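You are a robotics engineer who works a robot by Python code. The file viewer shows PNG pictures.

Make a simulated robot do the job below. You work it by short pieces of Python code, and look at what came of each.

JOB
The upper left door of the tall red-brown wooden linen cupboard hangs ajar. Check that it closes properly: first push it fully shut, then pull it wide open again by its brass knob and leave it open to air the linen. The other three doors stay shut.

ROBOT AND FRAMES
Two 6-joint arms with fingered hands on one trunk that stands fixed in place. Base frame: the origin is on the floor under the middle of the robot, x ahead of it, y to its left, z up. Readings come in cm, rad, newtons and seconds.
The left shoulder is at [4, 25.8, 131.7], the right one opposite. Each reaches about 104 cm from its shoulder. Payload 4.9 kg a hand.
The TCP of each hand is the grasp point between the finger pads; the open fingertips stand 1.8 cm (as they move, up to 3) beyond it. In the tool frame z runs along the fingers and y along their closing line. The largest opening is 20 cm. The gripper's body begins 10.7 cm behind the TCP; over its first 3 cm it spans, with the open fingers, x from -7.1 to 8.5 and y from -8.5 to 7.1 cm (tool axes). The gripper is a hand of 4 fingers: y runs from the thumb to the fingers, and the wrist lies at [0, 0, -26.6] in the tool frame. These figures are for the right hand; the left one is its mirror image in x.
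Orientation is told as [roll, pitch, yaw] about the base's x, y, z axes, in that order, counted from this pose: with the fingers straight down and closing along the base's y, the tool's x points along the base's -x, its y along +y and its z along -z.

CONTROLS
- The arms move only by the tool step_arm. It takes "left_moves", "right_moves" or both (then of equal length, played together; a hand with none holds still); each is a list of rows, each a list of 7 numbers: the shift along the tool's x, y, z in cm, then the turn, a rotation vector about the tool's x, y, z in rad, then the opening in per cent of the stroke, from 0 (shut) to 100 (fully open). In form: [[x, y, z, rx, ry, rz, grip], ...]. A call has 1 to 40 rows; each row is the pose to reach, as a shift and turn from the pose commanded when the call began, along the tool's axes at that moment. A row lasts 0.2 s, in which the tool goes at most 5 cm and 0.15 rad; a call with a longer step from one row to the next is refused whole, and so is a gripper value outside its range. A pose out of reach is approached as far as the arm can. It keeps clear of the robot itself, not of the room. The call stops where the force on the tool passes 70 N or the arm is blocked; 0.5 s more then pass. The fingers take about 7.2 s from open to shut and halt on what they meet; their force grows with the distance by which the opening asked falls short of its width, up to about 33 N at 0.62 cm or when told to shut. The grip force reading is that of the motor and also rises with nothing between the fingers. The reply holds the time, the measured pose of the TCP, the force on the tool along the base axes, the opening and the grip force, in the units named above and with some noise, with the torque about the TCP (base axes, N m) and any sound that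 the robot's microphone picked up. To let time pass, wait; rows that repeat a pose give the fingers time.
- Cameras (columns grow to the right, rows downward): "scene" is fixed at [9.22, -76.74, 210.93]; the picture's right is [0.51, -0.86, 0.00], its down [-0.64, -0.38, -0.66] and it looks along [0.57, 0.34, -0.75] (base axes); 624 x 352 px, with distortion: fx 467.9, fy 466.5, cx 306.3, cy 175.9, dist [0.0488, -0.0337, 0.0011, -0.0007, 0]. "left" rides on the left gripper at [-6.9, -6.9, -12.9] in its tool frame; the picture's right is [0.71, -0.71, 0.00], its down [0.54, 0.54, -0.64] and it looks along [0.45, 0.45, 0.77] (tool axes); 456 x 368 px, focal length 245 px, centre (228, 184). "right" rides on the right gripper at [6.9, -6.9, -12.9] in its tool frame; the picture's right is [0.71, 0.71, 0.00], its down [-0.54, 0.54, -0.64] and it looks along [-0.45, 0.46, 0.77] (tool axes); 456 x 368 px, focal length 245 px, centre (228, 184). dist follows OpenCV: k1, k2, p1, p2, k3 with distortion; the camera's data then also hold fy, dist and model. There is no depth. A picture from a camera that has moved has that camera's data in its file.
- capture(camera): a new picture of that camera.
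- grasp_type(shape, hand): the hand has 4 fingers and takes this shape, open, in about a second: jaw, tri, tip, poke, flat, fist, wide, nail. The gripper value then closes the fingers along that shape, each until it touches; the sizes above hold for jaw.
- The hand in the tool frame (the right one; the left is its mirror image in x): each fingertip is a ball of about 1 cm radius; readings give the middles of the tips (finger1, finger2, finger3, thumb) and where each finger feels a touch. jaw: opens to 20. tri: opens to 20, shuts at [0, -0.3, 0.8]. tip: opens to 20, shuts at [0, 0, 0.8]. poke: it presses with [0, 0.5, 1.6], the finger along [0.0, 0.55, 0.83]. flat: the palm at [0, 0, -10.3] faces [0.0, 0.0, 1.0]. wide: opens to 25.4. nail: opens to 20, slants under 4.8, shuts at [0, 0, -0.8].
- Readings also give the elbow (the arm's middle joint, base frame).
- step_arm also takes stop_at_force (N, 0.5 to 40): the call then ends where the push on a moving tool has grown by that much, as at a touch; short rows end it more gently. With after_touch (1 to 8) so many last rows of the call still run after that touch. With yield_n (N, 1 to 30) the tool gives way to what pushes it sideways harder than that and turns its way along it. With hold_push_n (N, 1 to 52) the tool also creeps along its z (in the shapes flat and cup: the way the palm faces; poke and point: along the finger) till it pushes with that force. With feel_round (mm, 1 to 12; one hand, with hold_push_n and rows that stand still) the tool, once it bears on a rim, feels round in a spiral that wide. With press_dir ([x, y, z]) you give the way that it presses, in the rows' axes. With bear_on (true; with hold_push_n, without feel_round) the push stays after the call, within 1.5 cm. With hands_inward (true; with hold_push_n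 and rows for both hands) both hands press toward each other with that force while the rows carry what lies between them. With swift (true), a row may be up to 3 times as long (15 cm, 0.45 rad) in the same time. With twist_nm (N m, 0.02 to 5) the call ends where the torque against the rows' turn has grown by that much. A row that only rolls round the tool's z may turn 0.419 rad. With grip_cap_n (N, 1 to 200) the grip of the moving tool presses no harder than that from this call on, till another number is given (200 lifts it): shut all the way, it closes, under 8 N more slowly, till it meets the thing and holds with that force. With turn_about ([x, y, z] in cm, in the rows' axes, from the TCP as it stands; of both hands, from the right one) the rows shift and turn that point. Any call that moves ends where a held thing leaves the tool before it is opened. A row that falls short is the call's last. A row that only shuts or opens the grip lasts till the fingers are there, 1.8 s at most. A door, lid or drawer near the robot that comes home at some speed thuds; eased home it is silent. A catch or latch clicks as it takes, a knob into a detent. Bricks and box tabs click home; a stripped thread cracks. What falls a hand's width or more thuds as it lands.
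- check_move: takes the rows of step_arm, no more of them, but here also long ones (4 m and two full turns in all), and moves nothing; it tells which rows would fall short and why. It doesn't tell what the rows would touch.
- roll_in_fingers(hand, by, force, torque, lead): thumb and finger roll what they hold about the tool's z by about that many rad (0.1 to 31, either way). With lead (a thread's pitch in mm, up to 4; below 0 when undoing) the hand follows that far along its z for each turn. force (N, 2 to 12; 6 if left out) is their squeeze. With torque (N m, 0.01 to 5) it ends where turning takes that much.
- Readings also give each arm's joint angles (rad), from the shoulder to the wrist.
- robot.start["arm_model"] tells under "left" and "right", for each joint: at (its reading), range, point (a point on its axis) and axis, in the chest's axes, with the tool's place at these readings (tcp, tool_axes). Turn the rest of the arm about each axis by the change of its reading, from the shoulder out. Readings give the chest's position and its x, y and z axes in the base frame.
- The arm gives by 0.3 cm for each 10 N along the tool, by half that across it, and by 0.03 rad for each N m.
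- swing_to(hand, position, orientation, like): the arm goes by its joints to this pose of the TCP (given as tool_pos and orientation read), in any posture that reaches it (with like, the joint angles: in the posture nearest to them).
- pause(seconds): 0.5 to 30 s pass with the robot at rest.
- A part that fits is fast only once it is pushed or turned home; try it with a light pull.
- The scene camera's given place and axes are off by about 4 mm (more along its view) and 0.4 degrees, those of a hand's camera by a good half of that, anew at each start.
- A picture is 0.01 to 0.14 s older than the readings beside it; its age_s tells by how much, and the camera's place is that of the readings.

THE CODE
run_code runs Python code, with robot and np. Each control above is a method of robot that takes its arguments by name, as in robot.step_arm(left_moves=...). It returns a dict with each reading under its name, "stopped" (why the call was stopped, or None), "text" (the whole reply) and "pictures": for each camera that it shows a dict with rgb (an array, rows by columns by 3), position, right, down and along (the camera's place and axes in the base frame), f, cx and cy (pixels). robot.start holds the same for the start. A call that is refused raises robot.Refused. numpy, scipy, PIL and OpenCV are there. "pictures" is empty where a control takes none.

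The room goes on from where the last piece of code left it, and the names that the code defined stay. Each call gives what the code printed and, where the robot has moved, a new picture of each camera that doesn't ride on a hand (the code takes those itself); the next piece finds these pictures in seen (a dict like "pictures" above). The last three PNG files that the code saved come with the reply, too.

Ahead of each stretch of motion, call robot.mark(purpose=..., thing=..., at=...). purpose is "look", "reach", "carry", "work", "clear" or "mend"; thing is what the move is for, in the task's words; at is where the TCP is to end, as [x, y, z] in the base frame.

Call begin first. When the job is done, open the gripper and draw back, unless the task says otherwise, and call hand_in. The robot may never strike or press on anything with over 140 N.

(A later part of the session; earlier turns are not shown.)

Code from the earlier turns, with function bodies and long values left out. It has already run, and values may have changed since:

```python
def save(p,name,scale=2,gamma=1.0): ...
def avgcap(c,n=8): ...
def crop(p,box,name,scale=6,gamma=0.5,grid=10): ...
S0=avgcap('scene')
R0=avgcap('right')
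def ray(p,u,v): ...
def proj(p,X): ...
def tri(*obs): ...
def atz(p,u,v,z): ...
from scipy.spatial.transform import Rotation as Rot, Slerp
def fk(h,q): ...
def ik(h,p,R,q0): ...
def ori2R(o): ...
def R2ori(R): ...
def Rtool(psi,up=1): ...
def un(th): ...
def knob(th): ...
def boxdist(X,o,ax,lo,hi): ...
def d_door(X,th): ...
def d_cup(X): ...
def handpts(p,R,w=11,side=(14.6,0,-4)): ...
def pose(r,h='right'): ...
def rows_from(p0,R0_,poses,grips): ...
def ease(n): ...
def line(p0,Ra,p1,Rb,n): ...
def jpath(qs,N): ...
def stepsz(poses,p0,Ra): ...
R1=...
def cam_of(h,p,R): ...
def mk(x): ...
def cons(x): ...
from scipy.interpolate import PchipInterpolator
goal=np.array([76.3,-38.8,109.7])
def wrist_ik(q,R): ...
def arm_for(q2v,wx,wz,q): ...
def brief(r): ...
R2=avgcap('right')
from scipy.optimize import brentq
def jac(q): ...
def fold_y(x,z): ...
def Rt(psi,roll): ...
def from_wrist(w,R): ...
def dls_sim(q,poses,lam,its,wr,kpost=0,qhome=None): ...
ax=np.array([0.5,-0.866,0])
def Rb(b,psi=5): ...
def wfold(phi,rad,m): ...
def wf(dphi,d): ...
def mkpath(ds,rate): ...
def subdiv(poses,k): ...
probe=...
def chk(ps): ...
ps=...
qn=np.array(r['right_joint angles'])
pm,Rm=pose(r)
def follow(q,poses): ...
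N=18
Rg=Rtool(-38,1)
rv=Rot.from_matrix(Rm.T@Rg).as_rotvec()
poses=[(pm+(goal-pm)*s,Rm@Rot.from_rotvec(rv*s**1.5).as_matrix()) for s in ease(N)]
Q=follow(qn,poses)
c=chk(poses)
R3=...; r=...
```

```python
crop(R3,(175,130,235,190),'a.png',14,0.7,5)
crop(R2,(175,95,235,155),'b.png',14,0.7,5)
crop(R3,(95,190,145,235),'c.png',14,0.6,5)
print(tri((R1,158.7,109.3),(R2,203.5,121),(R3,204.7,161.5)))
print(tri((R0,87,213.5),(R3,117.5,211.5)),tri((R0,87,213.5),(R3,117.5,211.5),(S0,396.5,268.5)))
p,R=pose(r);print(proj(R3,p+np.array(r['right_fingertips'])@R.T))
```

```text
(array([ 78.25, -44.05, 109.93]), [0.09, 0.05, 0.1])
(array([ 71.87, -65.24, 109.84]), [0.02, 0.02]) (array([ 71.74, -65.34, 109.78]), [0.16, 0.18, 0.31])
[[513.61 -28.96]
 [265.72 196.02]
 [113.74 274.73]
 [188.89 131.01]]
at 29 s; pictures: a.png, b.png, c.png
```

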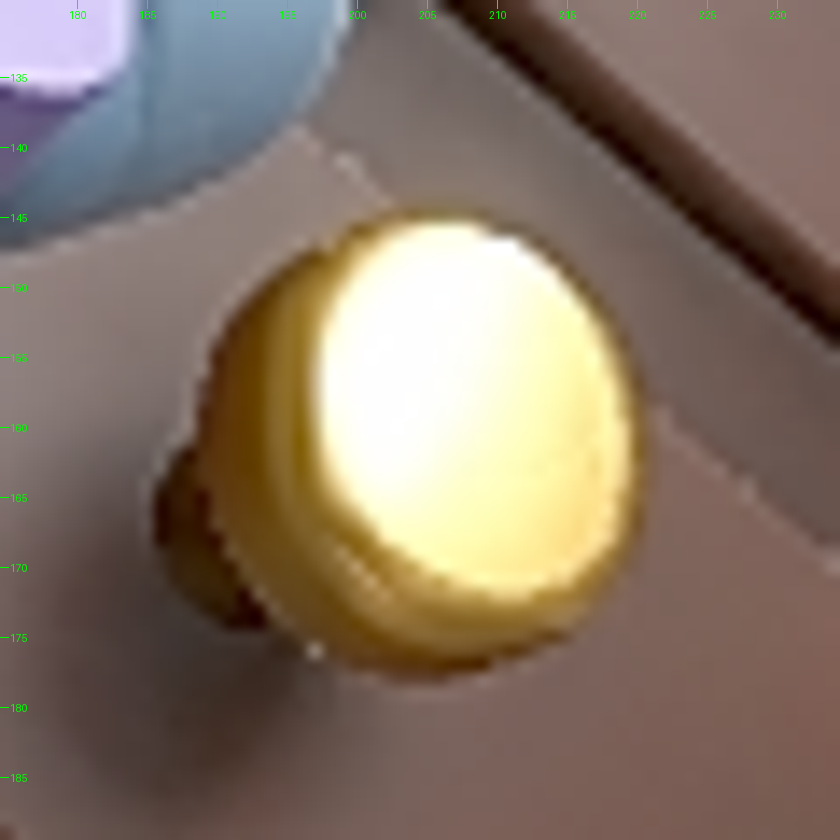

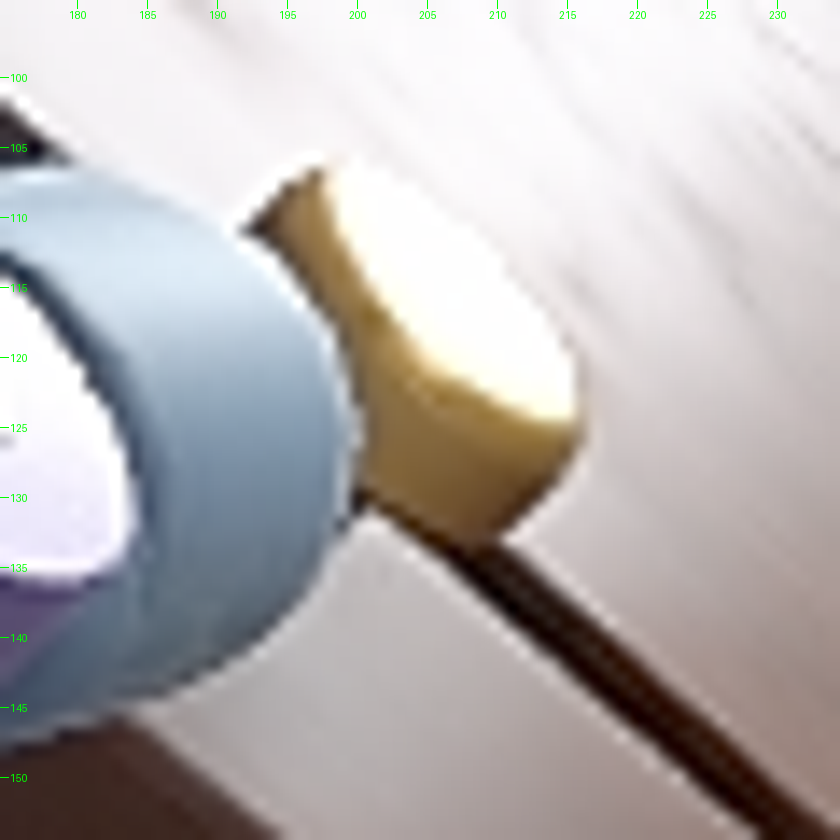

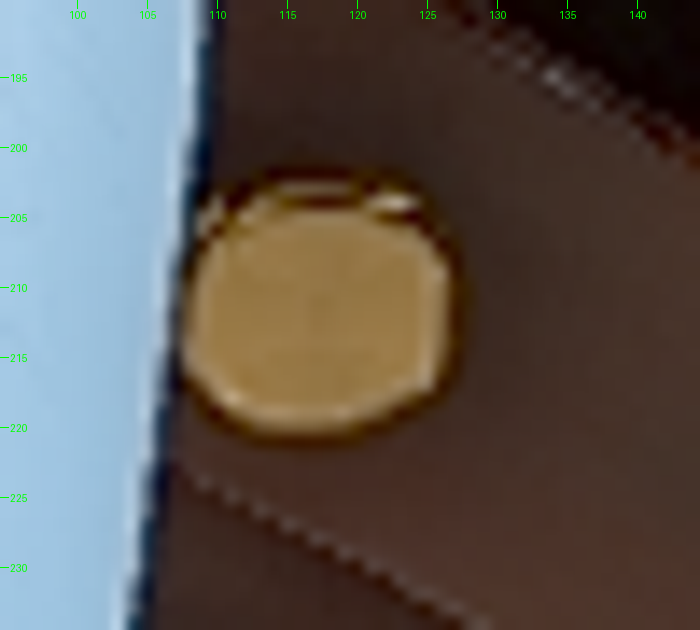

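```python
H=np.array([122.2,-55.7,109.9]);K=np.array([78.25,-44.0,109.9]);TH0=25.1
u,n=un(TH0);ku,kn=(K-H)@u,(K-H)@n;print(ku,kn,knob(0))
TIP=0.77
def tcp_at(th,psi,dn=0,du=0):
    u,n=un(th);R=Rtool(psi,1);return knob(th)+dn*n+du*u-TIP*R[:,2],R
qn=np.array(r['right_joint angles']);pm,Rm=pose(r)
C0=pm+TIP*Rm[:,2];a0=np.degrees(np.arctan2(*(C0-H)[1::-1]))
ths=brentq(lambda t:(C0-knob(t))@un(t)[1]+1.15,20,45);du0=(C0-knob(ths))@un(ths)[0];print(ths,du0)
N=28;t=np.arange(1,N+1)/N
thf=PchipInterpolator([-0.05,0,0.08,0.32,0.7,0.93,1,1.05],[ths,ths,ths-1.2,TH0,11,3.2,2.5,2.5])
psf=PchipInterpolator([0,2.5,6,15,TH0,ths],[-74.5,-74.5,-71,-59,-45.5,-37.6])
duf=PchipInterpolator([2.5,TH0,ths],[0,-0.3,du0])
poses=[tcp_at(x,float(psf(x)),-1.15,float(duf(x))) for x in thf(t)]
Q=follow(qn,poses);print(Q[::3]);print(stepsz(poses,pm,Rm))
u0,n0=un(0);face0=knob(0)-2.15*n0
print('side tips off faces',[(round(float((p+R@[-14.6,0,-0.85]-face0)@n0),1),round(float((p+R@[14.3,0,-0.85]-knob(x))@un(x)[1]+2.15),1)) for (p,R),x in zip(poses,thf(t))][::3])
c=chk(poses);print(c)
if c=='OK':
    robot.mark(purpose='work',thing='push the upper left door shut',at=poses[-1][0].tolist())
    r=robot.step_arm(right_moves=rows_from(pm,Rm,poses,[27]*N));brief(r);print(poses[-1][0])
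    R4=avgcap('right');L4=avgcap('left');S4=avgcap('scene');save(R4,'r.png',2,0.7);save(L4,'l.png',2,0.6)
```

```text
-45.333733334040446 3.6530975894588744 [ 77.44 -63.75 109.9 ]
32.22306655678269 -2.898589560185144
[[ 0.29 -0.1   0.    1.7   1.73  0.88 -2.43  0.  ]
 [ 0.31 -0.06  0.    1.66  1.71  0.92 -2.4   0.  ]
 [ 0.35 -0.03  0.    1.62  1.67  0.97 -2.37  0.  ]
 [ 0.37  0.01  0.    1.58  1.63  1.03 -2.35  0.  ]
 [ 0.41  0.04  0.    1.53  1.58  1.12 -2.33  0.  ]
 [ 0.46  0.07  0.    1.44  1.52  1.22 -2.3   0.  ]
 [ 0.53  0.11  0.    1.34  1.46  1.3  -2.27  0.  ]
 [ 0.61  0.14  0.    1.21  1.41  1.38 -2.24  0.  ]
 [ 0.69  0.17  0.    1.07  1.36  1.44 -2.19  0.  ]
 [ 0.71  0.18  0.    1.03  1.36  1.44 -2.17  0.  ]]
(np.float64(1.1367562945074732), 0.03405990081832616)
side tips off faces [(18.5, 14.9), (17.0, 14.6), (15.3, 14.1), (13.8, 13.3), (12.2, 12.0), (10.5, 10.2), (8.8, 8.2), (7.1, 6.0), (5.3, 4.0), (4.4, 3.4)]
OK
stopped None t 35.2
  right_tool_pos [77.11, -62.35, 109.63]
  right_orientation [1.568, 0.002, -2.87]
  right_wrist_force [-0.5, -0.2, 0.0]
  right_wrist_torque [-0.01, 0.0, 0.02]
  right_gripper_width 5.38
  right_gripper_force 0.0
  right_fingertips [[14.29, 0.04, -1.02], [0.01, 3.73, 0.71], [-14.57, 0.01, -1.29], [0.06, -3.72, 0.83]]
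  right_joint angles [0.709, 0.18, 0.0, 1.031, 1.367, 1.436, -2.171]
  right_elbow [30.43, -32.37, 105.92]
 * right joints allow a turn about the tool's z of: [5.061, -0.698]
 * heard: click
 * stops so far: 1
[ 77.17 -62.17 109.9 ]
at 35 s; pictures: scene, r.png, l.png
```

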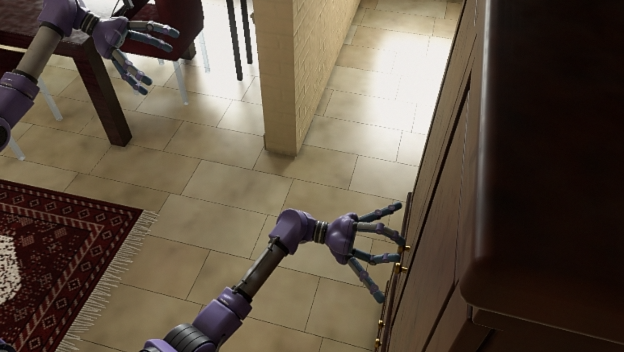

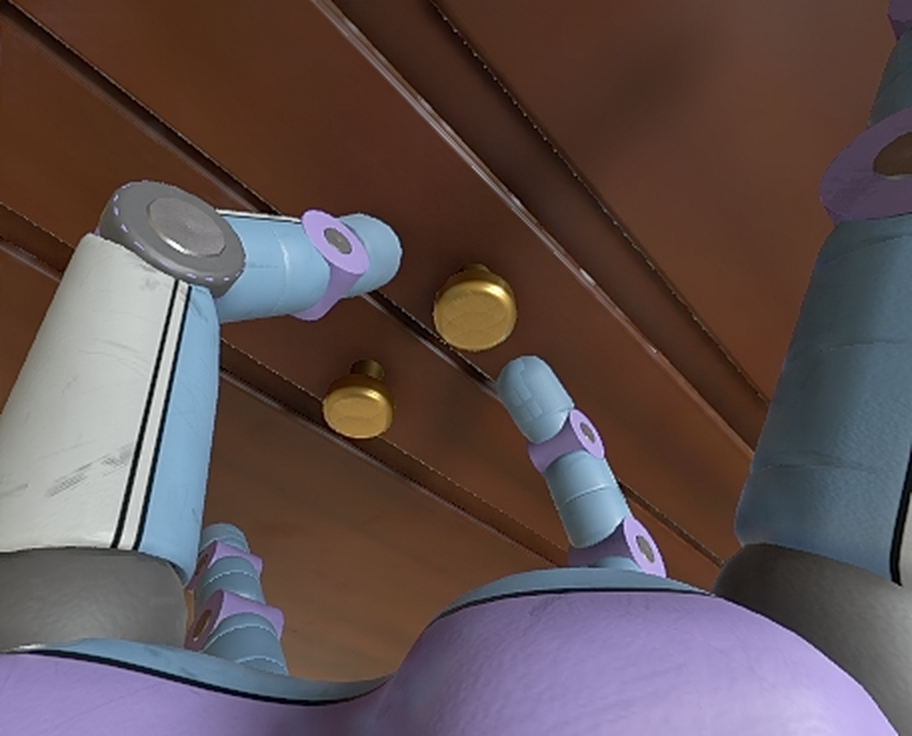

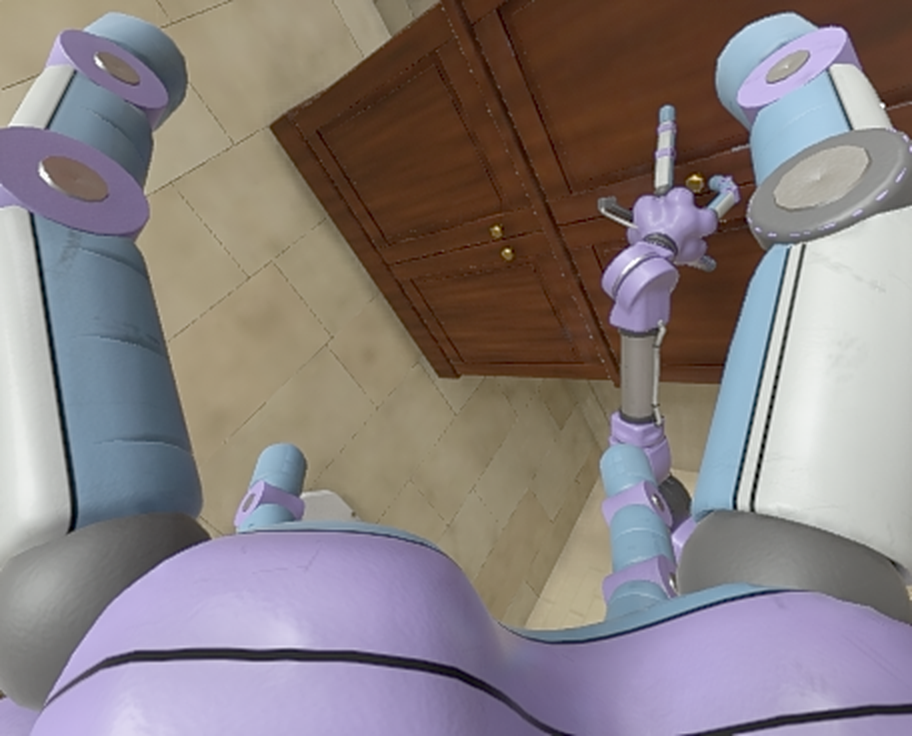

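```python
crop(R4,(150,120,270,230),'a.png',9,0.7,10)
crop(S4,(375,230,435,290),'b.png',14,0.6,5)
def cylpts(c,th,rad=1.37,half=0.55,m=24):
    u,n=un(th);a=np.linspace(0,2*np.pi,m,endpoint=False)
    ring=rad*(np.outer(np.cos(a),u)+np.outer(np.sin(a),[0,0,1]))
    return np.r_[c+ring+half*n,c+ring-half*n]
print('UR',tri((R0,87,213.5),(R3,117.5,211.5),(R4,179,202.5)))
o,d=ray(R4,237.3,155.3);print('UL at z',o+d*(109.9-o[2])/d[2]);o,d=ray(R4,179,202.5);print('UR at z',o+d*(109.9-o[2])/d[2])
```

```text
UR (array([ 71.85, -65.23, 109.83]), [0.01, 0.04, 0.04])
UL at z [ 78.07 -63.54 109.9 ]
UR at z [ 71.72 -65.45 109.9 ]
at 35 s; pictures: a.png, b.png
```

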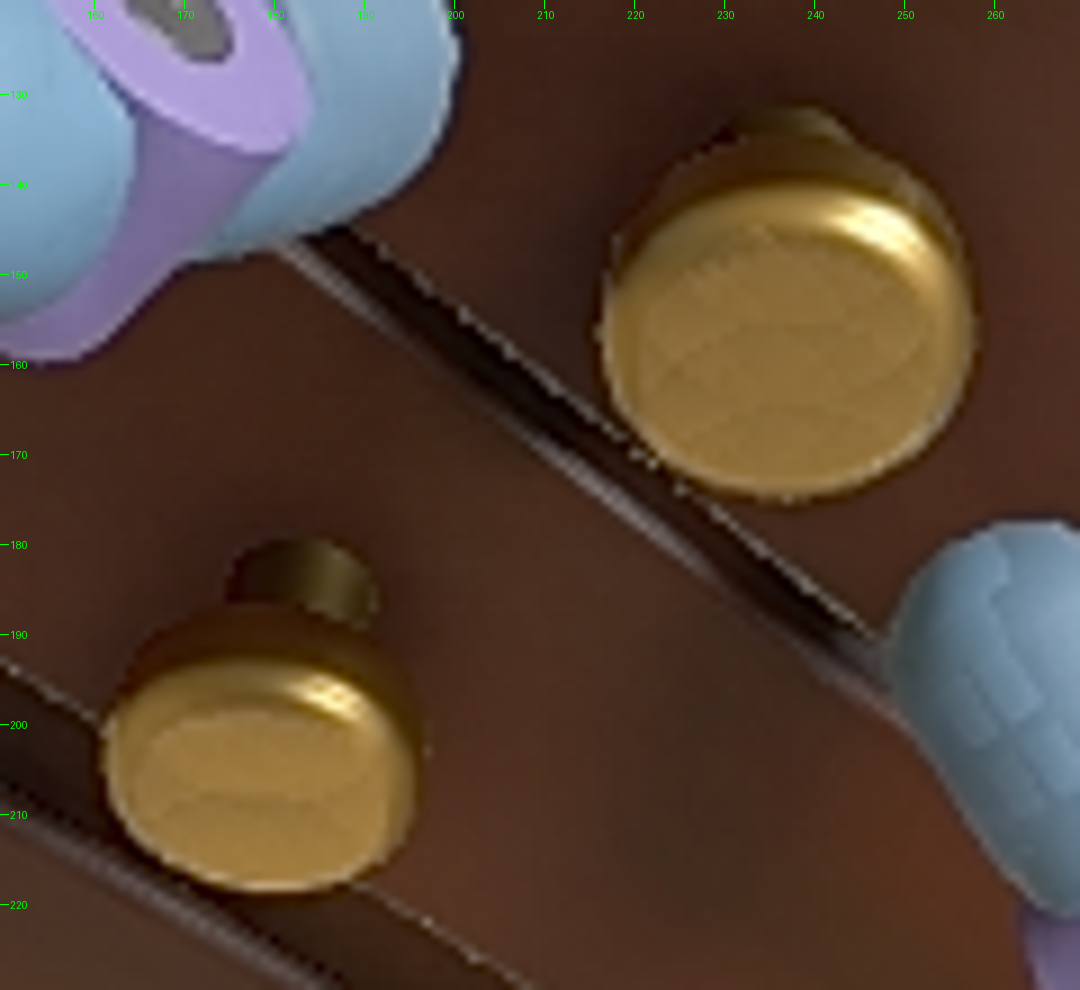

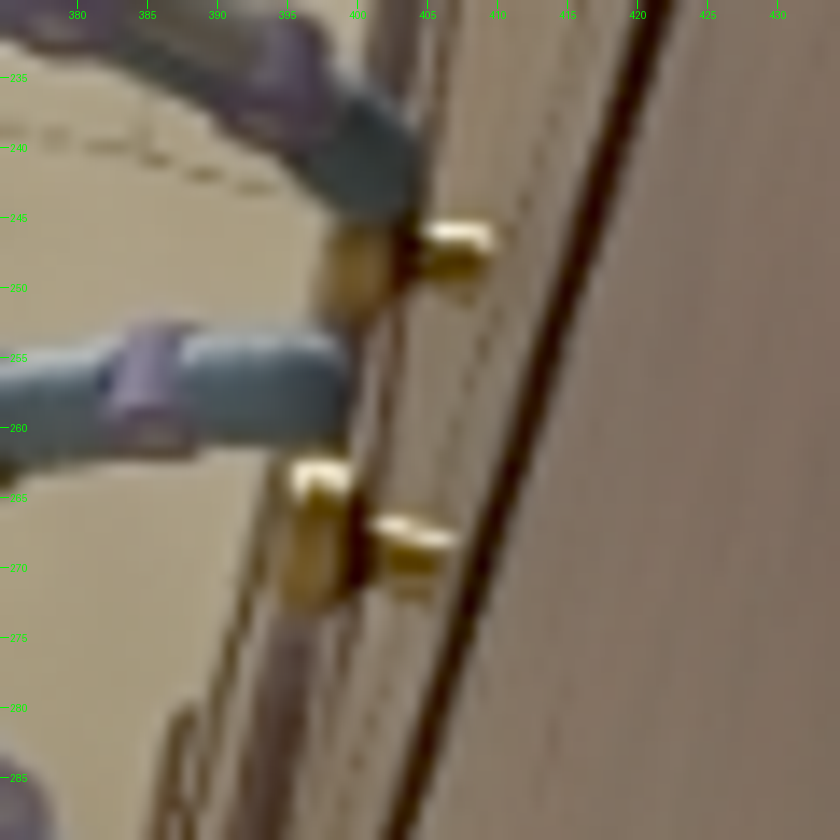

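```python
a=atz(S4,409.3,247.8,109.85);b=atz(S4,406.2,269.7,109.85);print('stem feet, along/out',(a-b)@u0,(a-b)@n0)
Kc=np.array([78.1,-63.5,109.85]);pm,Rm=pose(r);Rg=Rtool(-75,1)
C0=pm+TIP*Rm[:,2];d0=(C0-Kc)@n0;lat=(C0-Kc)-d0*n0;print(d0,lat)
dn=[0.25,-0.1,-0.45,-0.7,-0.9,-1.05,-1.2,-1.35,-1.5,-1.65,-1.8,-1.95,-2.1]
poses=[(Kc+d*n0+lat*max(0,1-(i+1)/3)-TIP*Rg[:,2],Rg) for i,d in enumerate(dn)]
robot.mark(purpose='work',thing='push the upper left door fully shut',at=poses[6][0].tolist())
r=robot.step_arm(right_moves=rows_from(pm,Rm,poses,[27]*len(poses)),stop_at_force=4);brief(r)
p,R=pose(r);C=p+TIP*R[:,2];print('tips rel knob',(C-Kc)@u0,(C-Kc)@n0,(C-Kc)[2])
R5=avgcap('right');S5=avgcap('scene');crop(R5,(130,100,300,260),'a.png',6,0.7,10);crop(S5,(375,230,435,290),'b.png',14,0.6,5)
```

```text
stem feet, along/out 6.510419549207712 0.1008822878492126
0.5948092017922476 [-0.63 -0.17 -0.22]
stopped stopped in row 8 (right hand): the force on the tool changed by as much as was asked; the commanded pose now lies on the row's line, as far along as the tool got t 37.2
  right_tool_pos [78.12, -63.67, 110.06]
  right_orientation [1.57, -0.004, -2.88]
  right_wrist_force [-0.5, 0.5, -0.8]
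  right_wrist_torque [0.02, 0.02, 0.03]
  right_gripper_width 5.4
  right_gripper_force 0.1
  right_fingertips [[14.29, 0.04, -1.02], [0.01, 3.73, 0.71], [-14.57, 0.01, -1.29], [0.06, -3.72, 0.83]]
  right_joint angles [0.763, 0.192, 0.0, 0.942, 1.361, 1.419, -2.136]
  right_elbow [31.94, -32.81, 107.62]
 * right_touch: [-, [0.49, 3.5, 1.94], -, [0.2, -3.84, 1.88]]
 * right joints allow a turn about the tool's z of: [5.061, -0.873]
 * stops so far: 1
 * stopped in row 8 (right hand): the force on the tool changed by as much as was asked; the commanded pose now lies on the row's line, as far along as the tool got
tips rel knob -0.021563147383204456 -0.939464503237317 0.20938683333811525
at 37 s; pictures: scene, a.png, b.png
```

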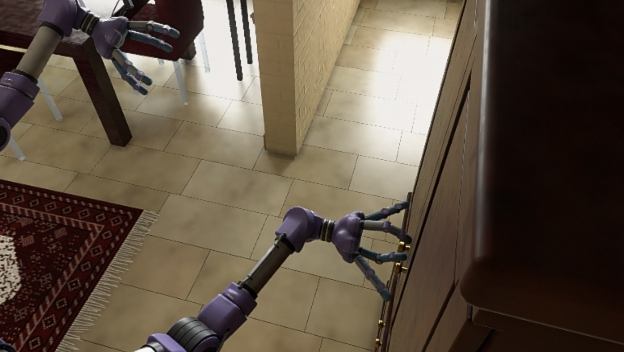

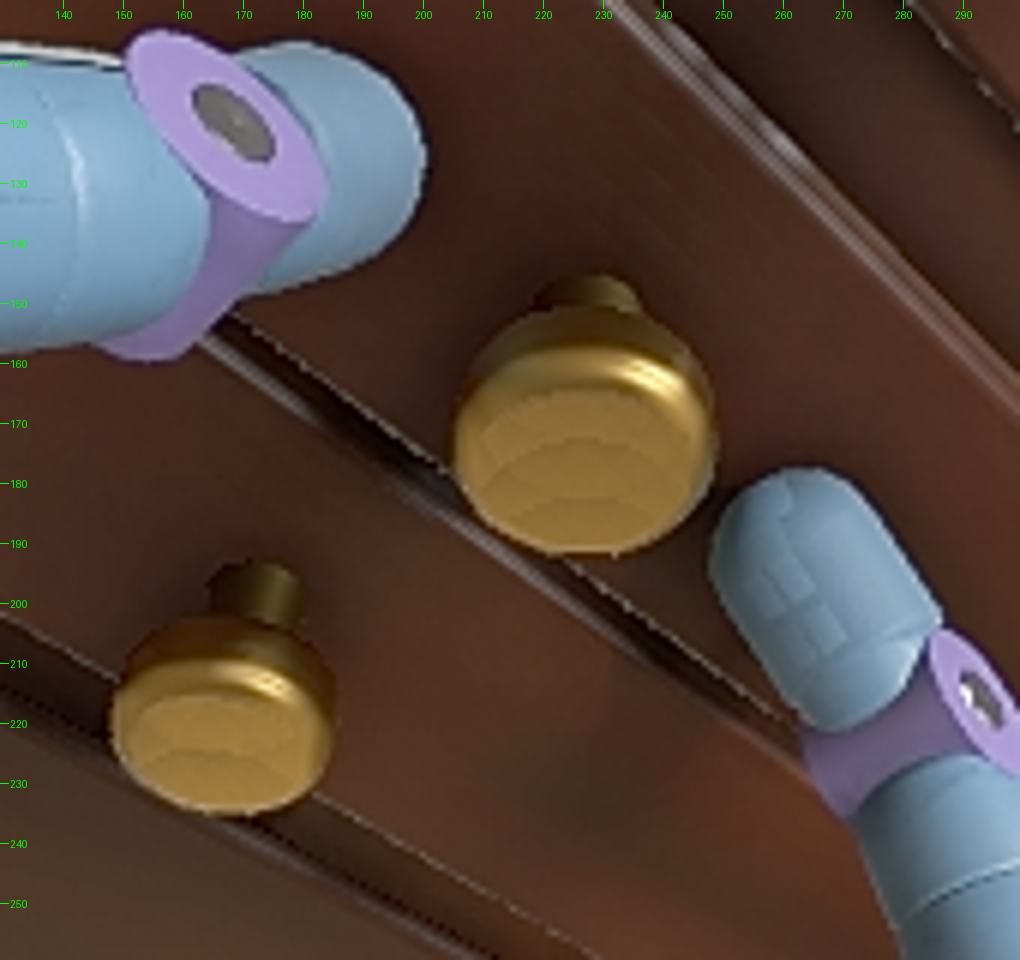

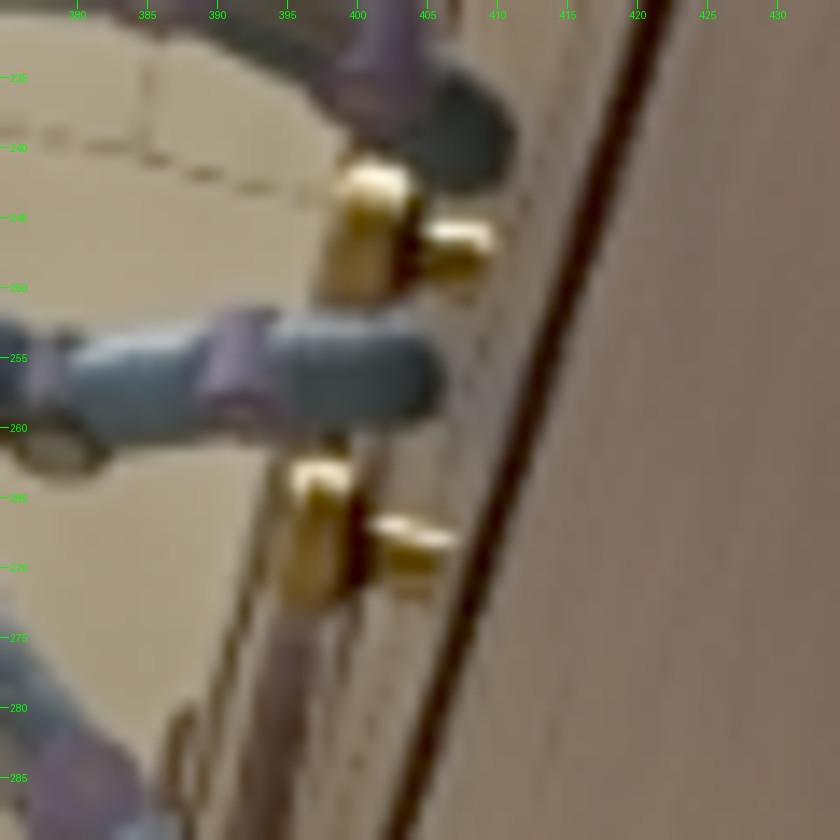

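```python
p,R=pose(r)
# tool pose as averaged from the camera data
def tool_from_cam(c):
    A=np.stack([c['right'],c['down'],c['along']],1)
    p0,Ra=pose(robot.start);A0=np.stack([R0['right'],R0['down'],R0['along']],1)
    Rc=Ra.T@A0;tc=Ra.T@(R0['position']-p0)
    Rr=Rot.from_matrix(A@Rc.T).as_matrix();return c['position']-Rr@tc,Rr
pt,Rt5=tool_from_cam(R5);print(pt,p)
print('diam R3',32.3/245.3*((K-R3['position'])@R3['along']))
o,d=ray(R5,226.7,171.0)
for dep in [15.0,15.2,15.4,15.6,15.8]:
    X=o+d*dep/(d@R5['along']);print(dep,'diam %.2f'%(44/245.3*dep),X,'tool',Rt5.T@(X-pt))
print(tri((R5,226.7,171.0),(S5,400.4,246.8)),tri((R5,166.5,218.5),(S5,396.8,267.8)))
# farthest door angle for given hand-to-door angle
Kc=np.array([78.1,-63.4,109.8]);mid=(K+Kc)/2;ch=K-Kc;nn=np.array([ch[1],-ch[0],0]);nn/=np.linalg.norm(nn)
for L in [43,43.5,44,44.5,45]:
    Hh=mid+L*nn;print(L,Hh,(Kc-Hh)@u0,(Kc-Hh)@n0,2*np.degrees(np.arctan(np.linalg.norm(ch)/2/L)))
crop(L4,(200,0,300,100),'a.png',10,0.5,10)
crop(S4,(390,100,480,230),'b.png',8,0.5,10)
```

```text
[ 77.86 -63.56 109.98] [ 78.12 -63.67 110.06]
diam R3 2.8312133762739493
15.0 diam 2.69 [ 78.15 -62.58 109.35] tool [ 0.54 -0.63 -0.88]
15.2 diam 2.73 [ 78.1  -62.75 109.44] tool [ 0.45 -0.54 -0.72]
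15.4 diam 2.76 [ 78.06 -62.93 109.52] tool [ 0.36 -0.46 -0.56]
15.6 diam 2.80 [ 78.02 -63.1  109.61] tool [ 0.28 -0.37 -0.4 ]
15.8 diam 2.83 [ 77.98 -63.28 109.69] tool [ 0.19 -0.29 -0.24]
(array([ 77.76, -63.84, 109.89]), [0.11, 0.11]) (array([ 71.48, -65.48, 109.92]), [0.05, 0.05])
43 [121.17 -54.03 109.85] -44.037572084194245 1.9462450846172337 25.425233849270146
43.5 [121.67 -54.04 109.85] -44.51998181068344 2.0777017534804343 25.142330225977386
44 [122.17 -54.04 109.85] -45.00239153717265 2.209158422343635 24.865554918362406
44.5 [122.67 -54.04 109.85] -45.48480126366186 2.340615091206836 24.594714057807376
45 [123.17 -54.05 109.85] -45.96721099015105 2.47207176007004 24.329621735651024
at 37 s; pictures: a.png, b.png
```

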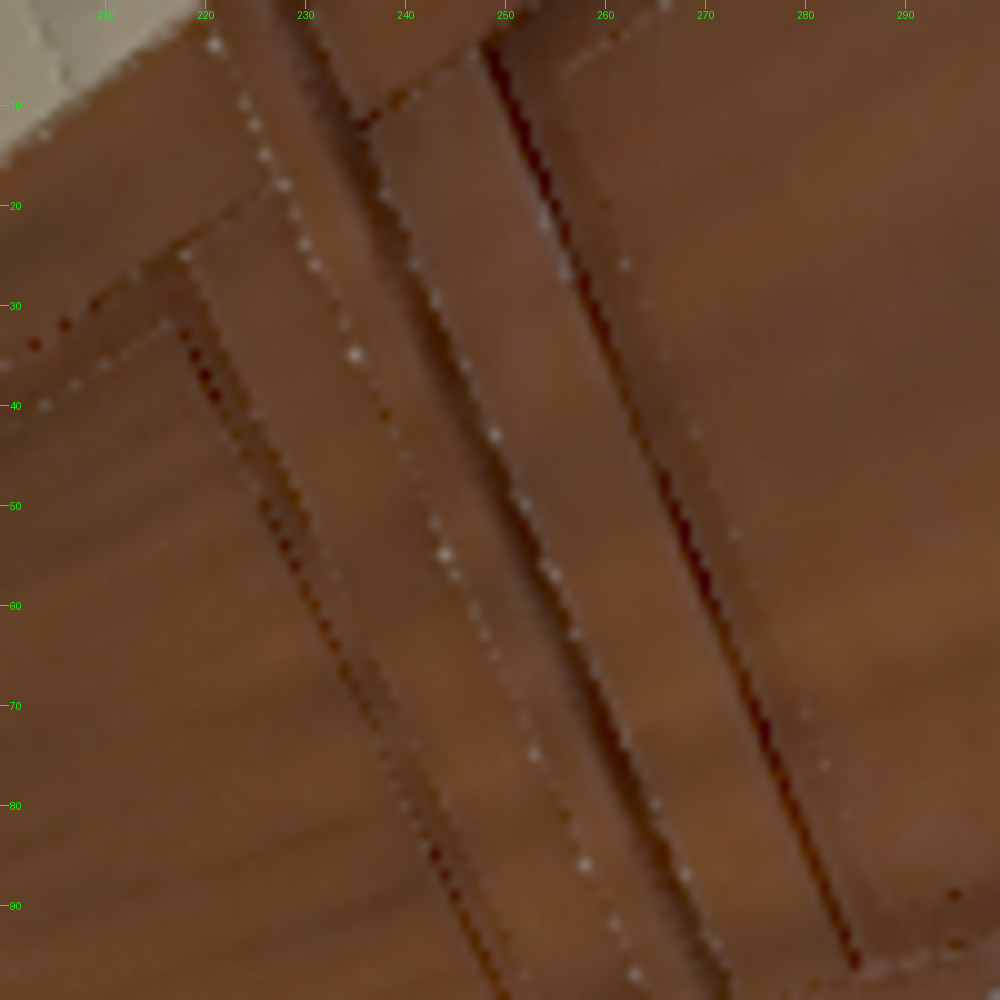

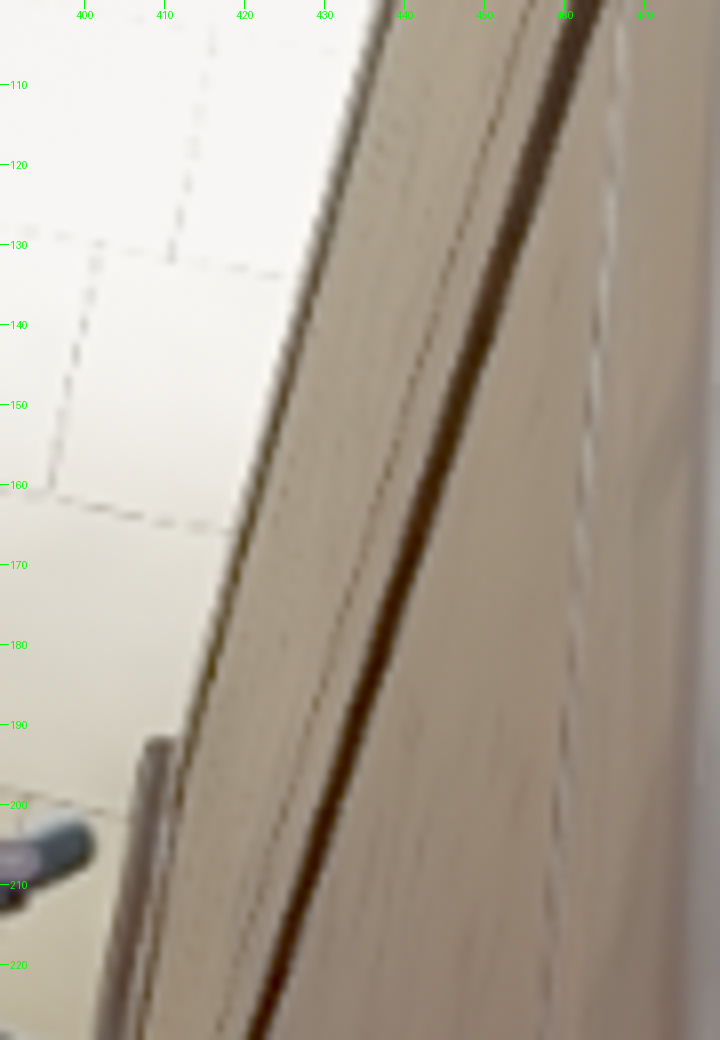

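```python
Rc_nom=np.array([[0.7071,0.7071,0],[-0.5417,0.5417,-0.6428],[-0.4545,0.4545,0.766]]).T
p0_,Ra_=pose(robot.start);A0=np.stack([R0['right'],R0['down'],R0['along']],1);Rc=Ra_.T@A0;print(Rc.round(4).tolist(),Ra_.T@(R0['position']-p0_))
def tool_from_cam(c):
    A=np.stack([c['right'],c['down'],c['along']],1)
    Rr=Rot.from_matrix(A@Rc.T).as_matrix();return c['position']-Rr@np.array([6.9,-6.9,-12.9]),Rr
pt,Rt5=tool_from_cam(R5);o,d=ray(R5,226.7,171.0);Kc=o+d*15.6/(d@R5['along']);print(pt,Kc,Rt5.T@(Kc-pt))
ku,kn=-45.1,2.35;H=Kc-ku*u0-kn*n0;print(H,knob(24.6))
def Rpin(th,alpha,tilt):
    u,n=un(th);y=np.cos(tilt)*np.array([0,0,1.])+np.sin(tilt)*u
    z=Rot.from_rotvec(y*np.radians(alpha)).apply(-n);return np.stack([np.cross(y,z),y,z],1)
for tilt in [0,0.1,0.2]:
  for al in [100,105,110,115,120,130]:
    q=np.array([0.99,-0.32,0,0.51,1.1,0.96,-1.77]);best=None
    for th in np.arange(60,82,0.25):
        R=Rpin(th,al,tilt);q_,e=ik('right',knob(th)-0.8*R[:,2],R,q)
        if e>0.01 or q_[3]<0.25:break
        q=q_;best=th
    print(tilt,al,best,q)
```

```text
[[0.7075, -0.5417, -0.4539], [0.7066, 0.5426, 0.4542], [0.0003, -0.6421, 0.7667]] [  6.97  -6.95 -12.89]
[ 77.93 -63.55 109.93] [ 78.02 -63.1  109.61] [ 0.21 -0.32 -0.41]
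[122.23 -53.86 109.61] [ 78.19 -43.86 109.61]
0 100 64.25 [ 1.08 -0.34  0.    0.34  1.01  1.19 -1.75]
0 105 66.0 [ 1.08 -0.33  0.    0.34  1.02  1.12 -1.71]
0 110 67.75 [ 1.1  -0.32  0.    0.31  1.03  1.05 -1.67]
0 115 69.25 [ 1.07 -0.31  0.    0.35  1.05  0.95 -1.66]
0 120 71.0 [ 1.12 -0.3   0.    0.28  1.04  0.89 -1.58]
0 130 73.75 [ 1.1  -0.28  0.    0.31  1.06  0.71 -1.51]
0.1 100 65.0 [ 1.15 -0.34  0.    0.28  1.14  1.2  -1.8 ]
0.1 105 66.75 [ 1.15 -0.34  0.    0.27  1.16  1.13 -1.77]
0.1 110 68.25 [ 1.11 -0.33  0.    0.35  1.2   1.04 -1.78]
0.1 115 70.0 [ 1.14 -0.32  0.    0.29  1.2   0.97 -1.71]
0.1 120 71.5 [ 1.13 -0.31  0.    0.31  1.22  0.88 -1.68]
0.1 130 74.25 [ 1.12 -0.28  0.    0.33  1.25  0.7  -1.61]
0.2 100 65.25 [ 1.15 -0.34  0.    0.35  1.3   1.21 -1.93]
0.2 105 67.0 [ 1.15 -0.34  0.    0.35  1.33  1.13 -1.9 ]
0.2 110 68.75 [ 1.16 -0.33  0.    0.33  1.35  1.05 -1.85]
0.2 115 70.5 [ 1.19 -0.32  0.    0.27  1.35  0.97 -1.78]
0.2 120 72.0 [ 1.18 -0.31  0.    0.28  1.38  0.89 -1.75]
0.2 130 74.75 [ 1.17 -0.28  0.    0.3   1.42  0.7  -1.69]
at 37 s; pictures: none, as the robot has not moved
```

```python
dv=np.array([0.2,-0.3,-1.15])
rows=[[*(dv*s),0,0,0,g] for s,g in [(0.35,24.5),(0.8,22),(1,19.5),(1,17),(1,0)]]
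robot.mark(purpose='reach',thing='brass knob of the upper left door',at=(pt+Rt5@dv).tolist())
r=robot.step_arm(right_moves=[list(map(float,x)) for x in rows],grip_cap_n=20);brief(r)
R6=avgcap('right');S6=avgcap('scene');crop(R6,(160,100,300,230),'a.png',7,0.7,10);crop(S6,(375,230,435,290),'b.png',14,0.6,5)
print(tool_from_cam(R6)[0])
```

```text
stopped None t 39.1
  right_tool_pos [77.96, -62.31, 109.98]
  right_orientation [1.575, -0.004, -2.879]
  right_wrist_force [-0.3, 3.4, 3.7]
  right_wrist_torque [-0.03, 0.01, 0.01]
  right_gripper_width 3.57
  right_gripper_force 19.9
  right_fingertips [[12.5, 0.0, 0.18], [0.0, 1.88, 0.34], [-11.97, 0.01, 0.38], [0.0, -1.8, 0.36]]
  right_joint angles [0.756, 0.175, 0.0, 0.956, 1.34, 1.433, -2.143]
  right_elbow [31.44, -32.19, 107.4]
 * right_mean force: [-0.91, 1.71, 4.13]
 * right_touch: [-, [-0.05, 1.29, 0.5], -, [-0.13, -1.13, 0.53]]
 * right joints allow a turn about the tool's z of: [5.061, -0.873]
 * stops so far: 1
[ 78.03 -62.28 109.98]
at 39 s; pictures: scene, a.png, b.png
```

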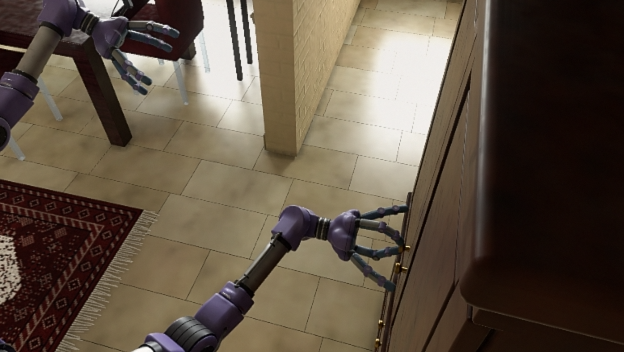

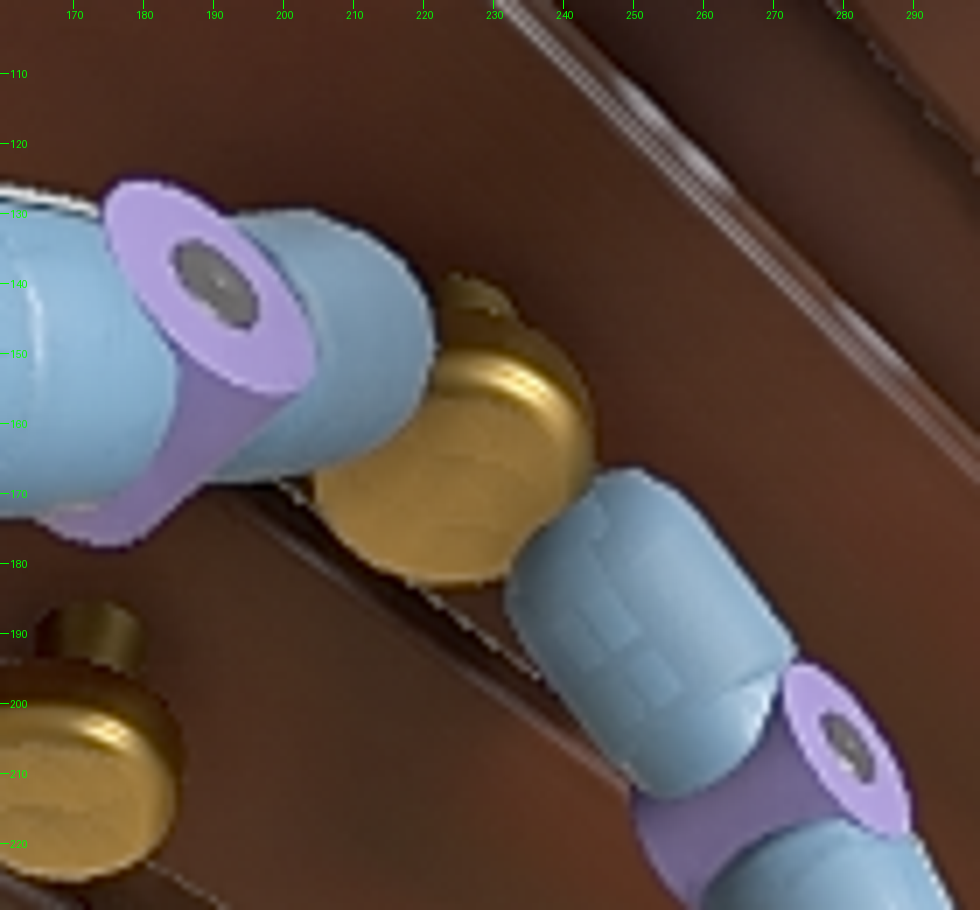

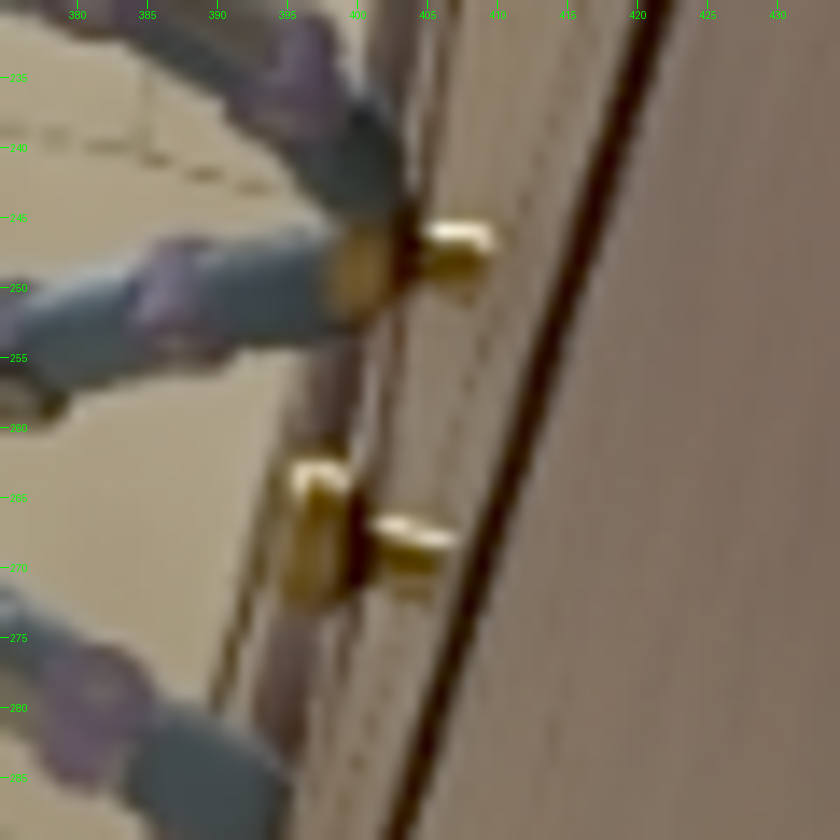

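```python
pm,Rm=tool_from_cam(R6);qn=np.array(r['right_joint angles'])
PV=0.5;P0=pm+PV*Rm[:,2];H[2]=P0[2];pu,pn=(P0-H)@u0,(P0-H)@n0;print(pu,pn)
def tcp_piv(th,psi,dz=0,du=0,dn=0):
    u,n=un(th);R=Rtool(psi,1);return H+(pu+du)*u+(pn+dn)*n+[0,0,dz]-PV*R[:,2],R
psi0=np.degrees(np.arctan2(Rm[1,2],Rm[0,2]));print(psi0)
psf=PchipInterpolator([0,2,10,20,30,45,58,68],[psi0,psi0,-67,-54,-43,-33,-32,-34])
allp=[tcp_piv(x,float(psf(x)),0.08) for x in np.arange(2,68.1,2)]
Q=follow(qn,allp);print(Q[::3]);print(chk(allp))
N=30;t=np.arange(1,N+1)/N
thf=PchipInterpolator([-0.1,0,0.2,0.45,0.8,1,1.1],[0,0,1.8,10,25,30,30])
poses=[tcp_piv(x,float(psf(x)),0.08) for x in thf(t)]
print(stepsz(poses,pm,Rm))
if chk(poses)=='OK':
    robot.mark(purpose='work',thing='pull the upper left door open by its brass knob',at=poses[-1][0].tolist())
    r=robot.step_arm(right_moves=rows_from(pm,Rm,poses,[0]*N));brief(r);cmd=poses[-1]
    R7=avgcap('right');S7=avgcap('scene');crop(R7,(160,100,300,230),'a.png',7,0.7,10);save(R7,'r.png',2,0.7)
    print(cmd[0],tool_from_cam(R7)[0])
```

```text
-44.883389743964 2.644428806758519
-75.03379215294841
[[ 0.74  0.15  0.    1.    1.32  1.46 -2.17  0.  ]
 [ 0.63  0.1   0.    1.19  1.35  1.41 -2.24  0.  ]
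 [ 0.53  0.04  0.    1.35  1.41  1.29 -2.28  0.  ]
 [ 0.45 -0.01  0.    1.47  1.49  1.16 -2.31  0.  ]
 [ 0.41 -0.07  0.    1.53  1.55  1.03 -2.33  0.  ]
 [ 0.4  -0.13  0.    1.54  1.58  0.93 -2.34  0.  ]
 [ 0.41 -0.19  0.    1.51  1.59  0.84 -2.34  0.  ]
 [ 0.46 -0.24  0.    1.43  1.56  0.79 -2.3   0.  ]
 [ 0.54 -0.29  0.    1.29  1.44  0.81 -2.21  0.  ]
 [ 0.65 -0.31  0.    1.1   1.33  0.84 -2.09  0.  ]
 [ 0.81 -0.32  0.    0.82  1.2   0.92 -1.94  0.  ]
 [ 1.18 -0.32  0.    0.17  1.01  1.07 -1.61  0.61]]
row 20, 21, 22, 23, 24, 25, 26, 27, 28, 29, 30, 31, 32, 33, 3/34
(np.float64(1.2290932333333024), 0.037624493704671406)
stopped stopped in row 9 (right hand): the held thing left the tool; the commanded pose is now the measured one t 41.1
  right_tool_pos [77.56, -60.0, 109.89]
  right_orientation [1.567, -0.001, -2.875]
  right_wrist_force [0.0, 1.0, -0.1]
  right_wrist_torque [-0.01, -0.01, 0.02]
  right_gripper_width 1.1
  right_gripper_force 0.1
  right_fingertips [[13.72, -0.01, -0.65], [0.01, 1.2, 0.47], [-13.71, 0.01, -0.62], [0.0, -1.5, 0.62]]
  right_joint angles [0.726, 0.14, 0.0, 1.016, 1.319, 1.466, -2.18]
  right_elbow [31.23, -30.95, 106.25]
 * right joints allow a turn about the tool's z of: [5.061, -0.698]
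 * stops so far: 1
 * stopped in row 9 (right hand): the held thing left the tool; the commanded pose is now the measured one
[ 79.24 -39.2  110.06] [ 77.58 -59.87 109.75]
at 41 s; pictures: scene, a.png, r.png
```

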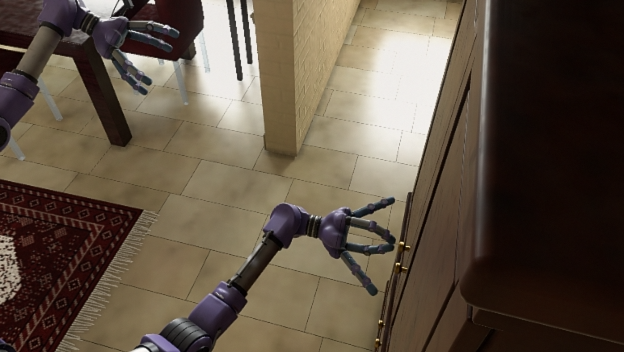

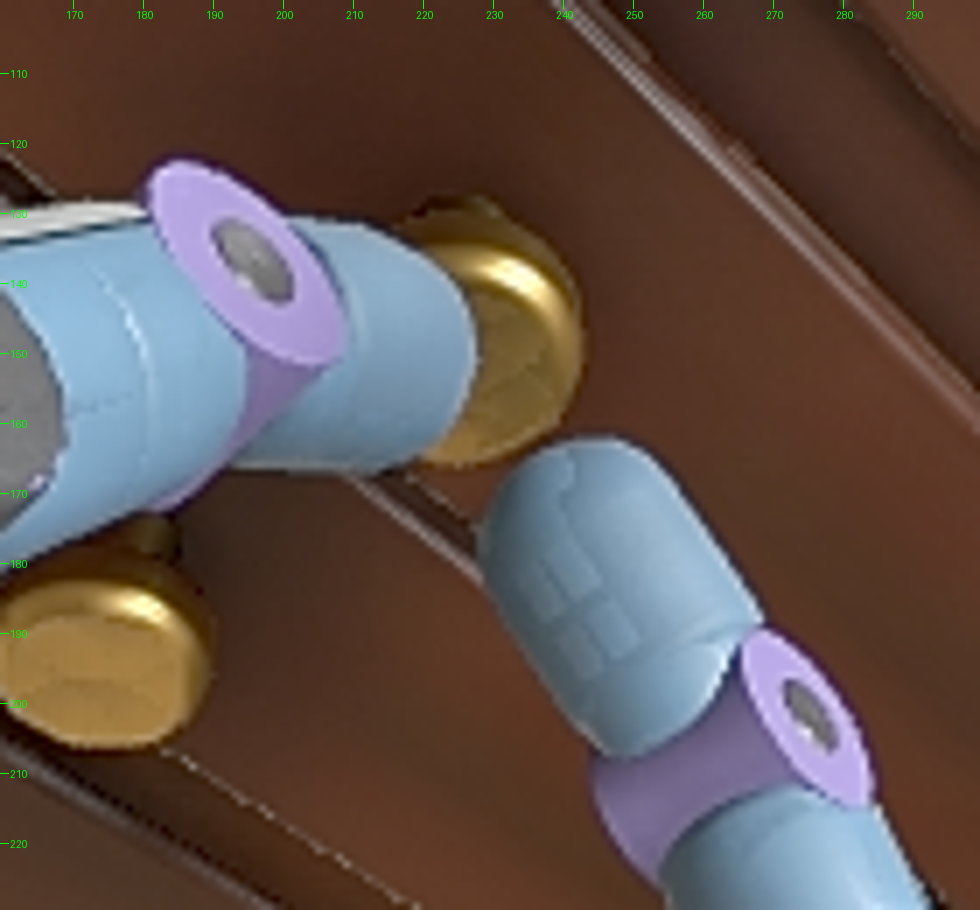

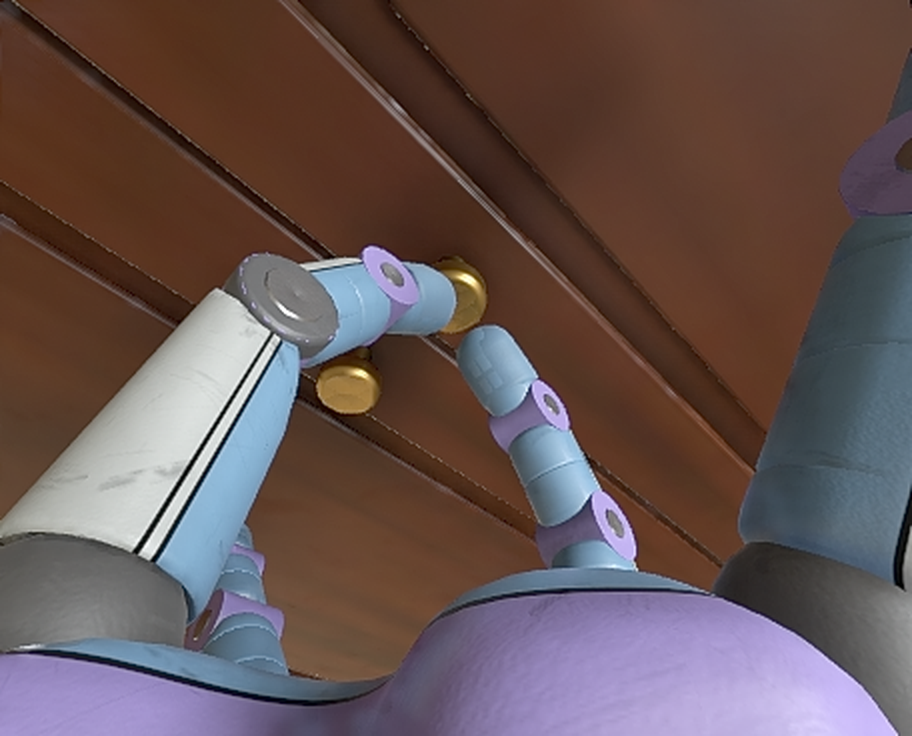

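```python
pm,Rm=tool_from_cam(R7);qn=np.array(r['right_joint angles'])
def chkf(ps):
    return robot.check_move(right_moves=rows_from(pm,Rm,ps,[27]*len(ps)))['text'].split('\n')[0]
print(chkf(allp))
pre=[tcp_piv(x,float(psf(x))) for x in [10,20,30]]
for th in [36,40,45,50,55,60,64,67,70,75]:
    out=[]
    for psi in [-45,-40,-35,-30,-25,-20,-15,-10,-5]:
        ps=pre+[tcp_piv(36,-25),tcp_piv(th,-5),tcp_piv(th,psi)]
        tx=chkf(ps);q,e=ik('right',*ps[-1],[0.65,-0.31,0,1.1,1.33,0.84,-2.09])
        out.append('%d:%s(%.2f,%.2f)'%(psi,'ok' if 'every' in tx else '--',q[0],q[1]))
    print(th,' '.join(out))
```

```text
right hand would fall short: row 20, 21, 22, 23, 24, 25, 26, 27, 28, 29, 30, 31, 32, 33, 34 (row 20: the arm would meet the robot's body; short by 0.9 cm and 0.017 rad; no clear posture reaches the last pose from here; it does with the tool turned by [0.209, 0.314, 0.367] rad about the base axes)
36 -45:ok(0.47,-0.21) -40:ok(0.42,-0.19) -35:ok(0.38,-0.15) -30:ok(0.35,-0.11) -25:ok(0.32,-0.06) -20:ok(0.30,0.00) -15:ok(0.28,0.07) -10:ok(0.27,0.14) -5:ok(0.26,0.18)
40 -45:--(0.51,-0.26) -40:--(0.46,-0.24) -35:ok(0.42,-0.21) -30:ok(0.39,-0.17) -25:ok(0.36,-0.12) -20:ok(0.33,-0.07) -15:ok(0.32,-0.01) -10:ok(0.30,0.05) -5:ok(0.29,0.11)
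45 -45:--(0.59,-0.30) -40:--(0.53,-0.28) -35:--(0.48,-0.26) -30:--(0.44,-0.23) -25:ok(0.41,-0.19) -20:ok(0.39,-0.15) -15:ok(0.37,-0.10) -10:ok(0.35,-0.04) -5:ok(0.35,0.01)
50 -45:--(0.68,-0.32) -40:--(0.61,-0.31) -35:--(0.56,-0.30) -30:--(0.52,-0.27) -25:--(0.48,-0.24) -20:ok(0.45,-0.20) -15:ok(0.43,-0.16) -10:ok(0.42,-0.11) -5:ok(0.41,-0.06)
55 -45:--(0.81,-0.34) -40:--(0.73,-0.33) -35:--(0.66,-0.32) -30:--(0.61,-0.30) -25:--(0.56,-0.28) -20:ok(0.53,-0.24) -15:ok(0.50,-0.21) -10:ok(0.49,-0.16) -5:ok(0.48,-0.11)
60 -45:--(1.03,-0.34) -40:--(0.88,-0.34) -35:--(0.79,-0.33) -30:--(0.72,-0.31) -25:--(0.67,-0.29) -20:ok(0.63,-0.27) -15:ok(0.60,-0.24) -10:ok(0.57,-0.20) -5:ok(0.56,-0.16)
64 -45:--(1.19,-0.34) -40:--(1.18,-0.33) -35:--(0.94,-0.33) -30:--(0.84,-0.32) -25:ok(0.77,-0.30) -20:ok(0.72,-0.28) -15:ok(0.68,-0.25) -10:ok(0.66,-0.22) -5:ok(0.64,-0.18)
67 -45:--(1.19,-0.34) -40:--(1.19,-0.33) -35:ok(1.18,-0.32) -30:ok(0.97,-0.31) -25:ok(0.87,-0.30) -20:ok(0.81,-0.28) -15:ok(0.76,-0.25) -10:ok(0.73,-0.22) -5:ok(0.71,-0.19)
70 -45:--(1.20,-0.35) -40:--(1.20,-0.33) -35:--(1.19,-0.32) -30:ok(1.18,-0.31) -25:ok(1.03,-0.30) -20:ok(0.92,-0.28) -15:ok(0.86,-0.26) -10:ok(0.81,-0.23) -5:ok(0.79,-0.20)
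75 -45:--(1.22,-0.34) -40:--(1.21,-0.33) -35:--(1.21,-0.32) -30:--(1.20,-0.31) -25:--(1.20,-0.29) -20:--(1.19,-0.27) -15:ok(1.19,-0.25) -10:ok(1.03,-0.23) -5:ok(0.97,-0.20)
at 41 s; pictures: scene
```

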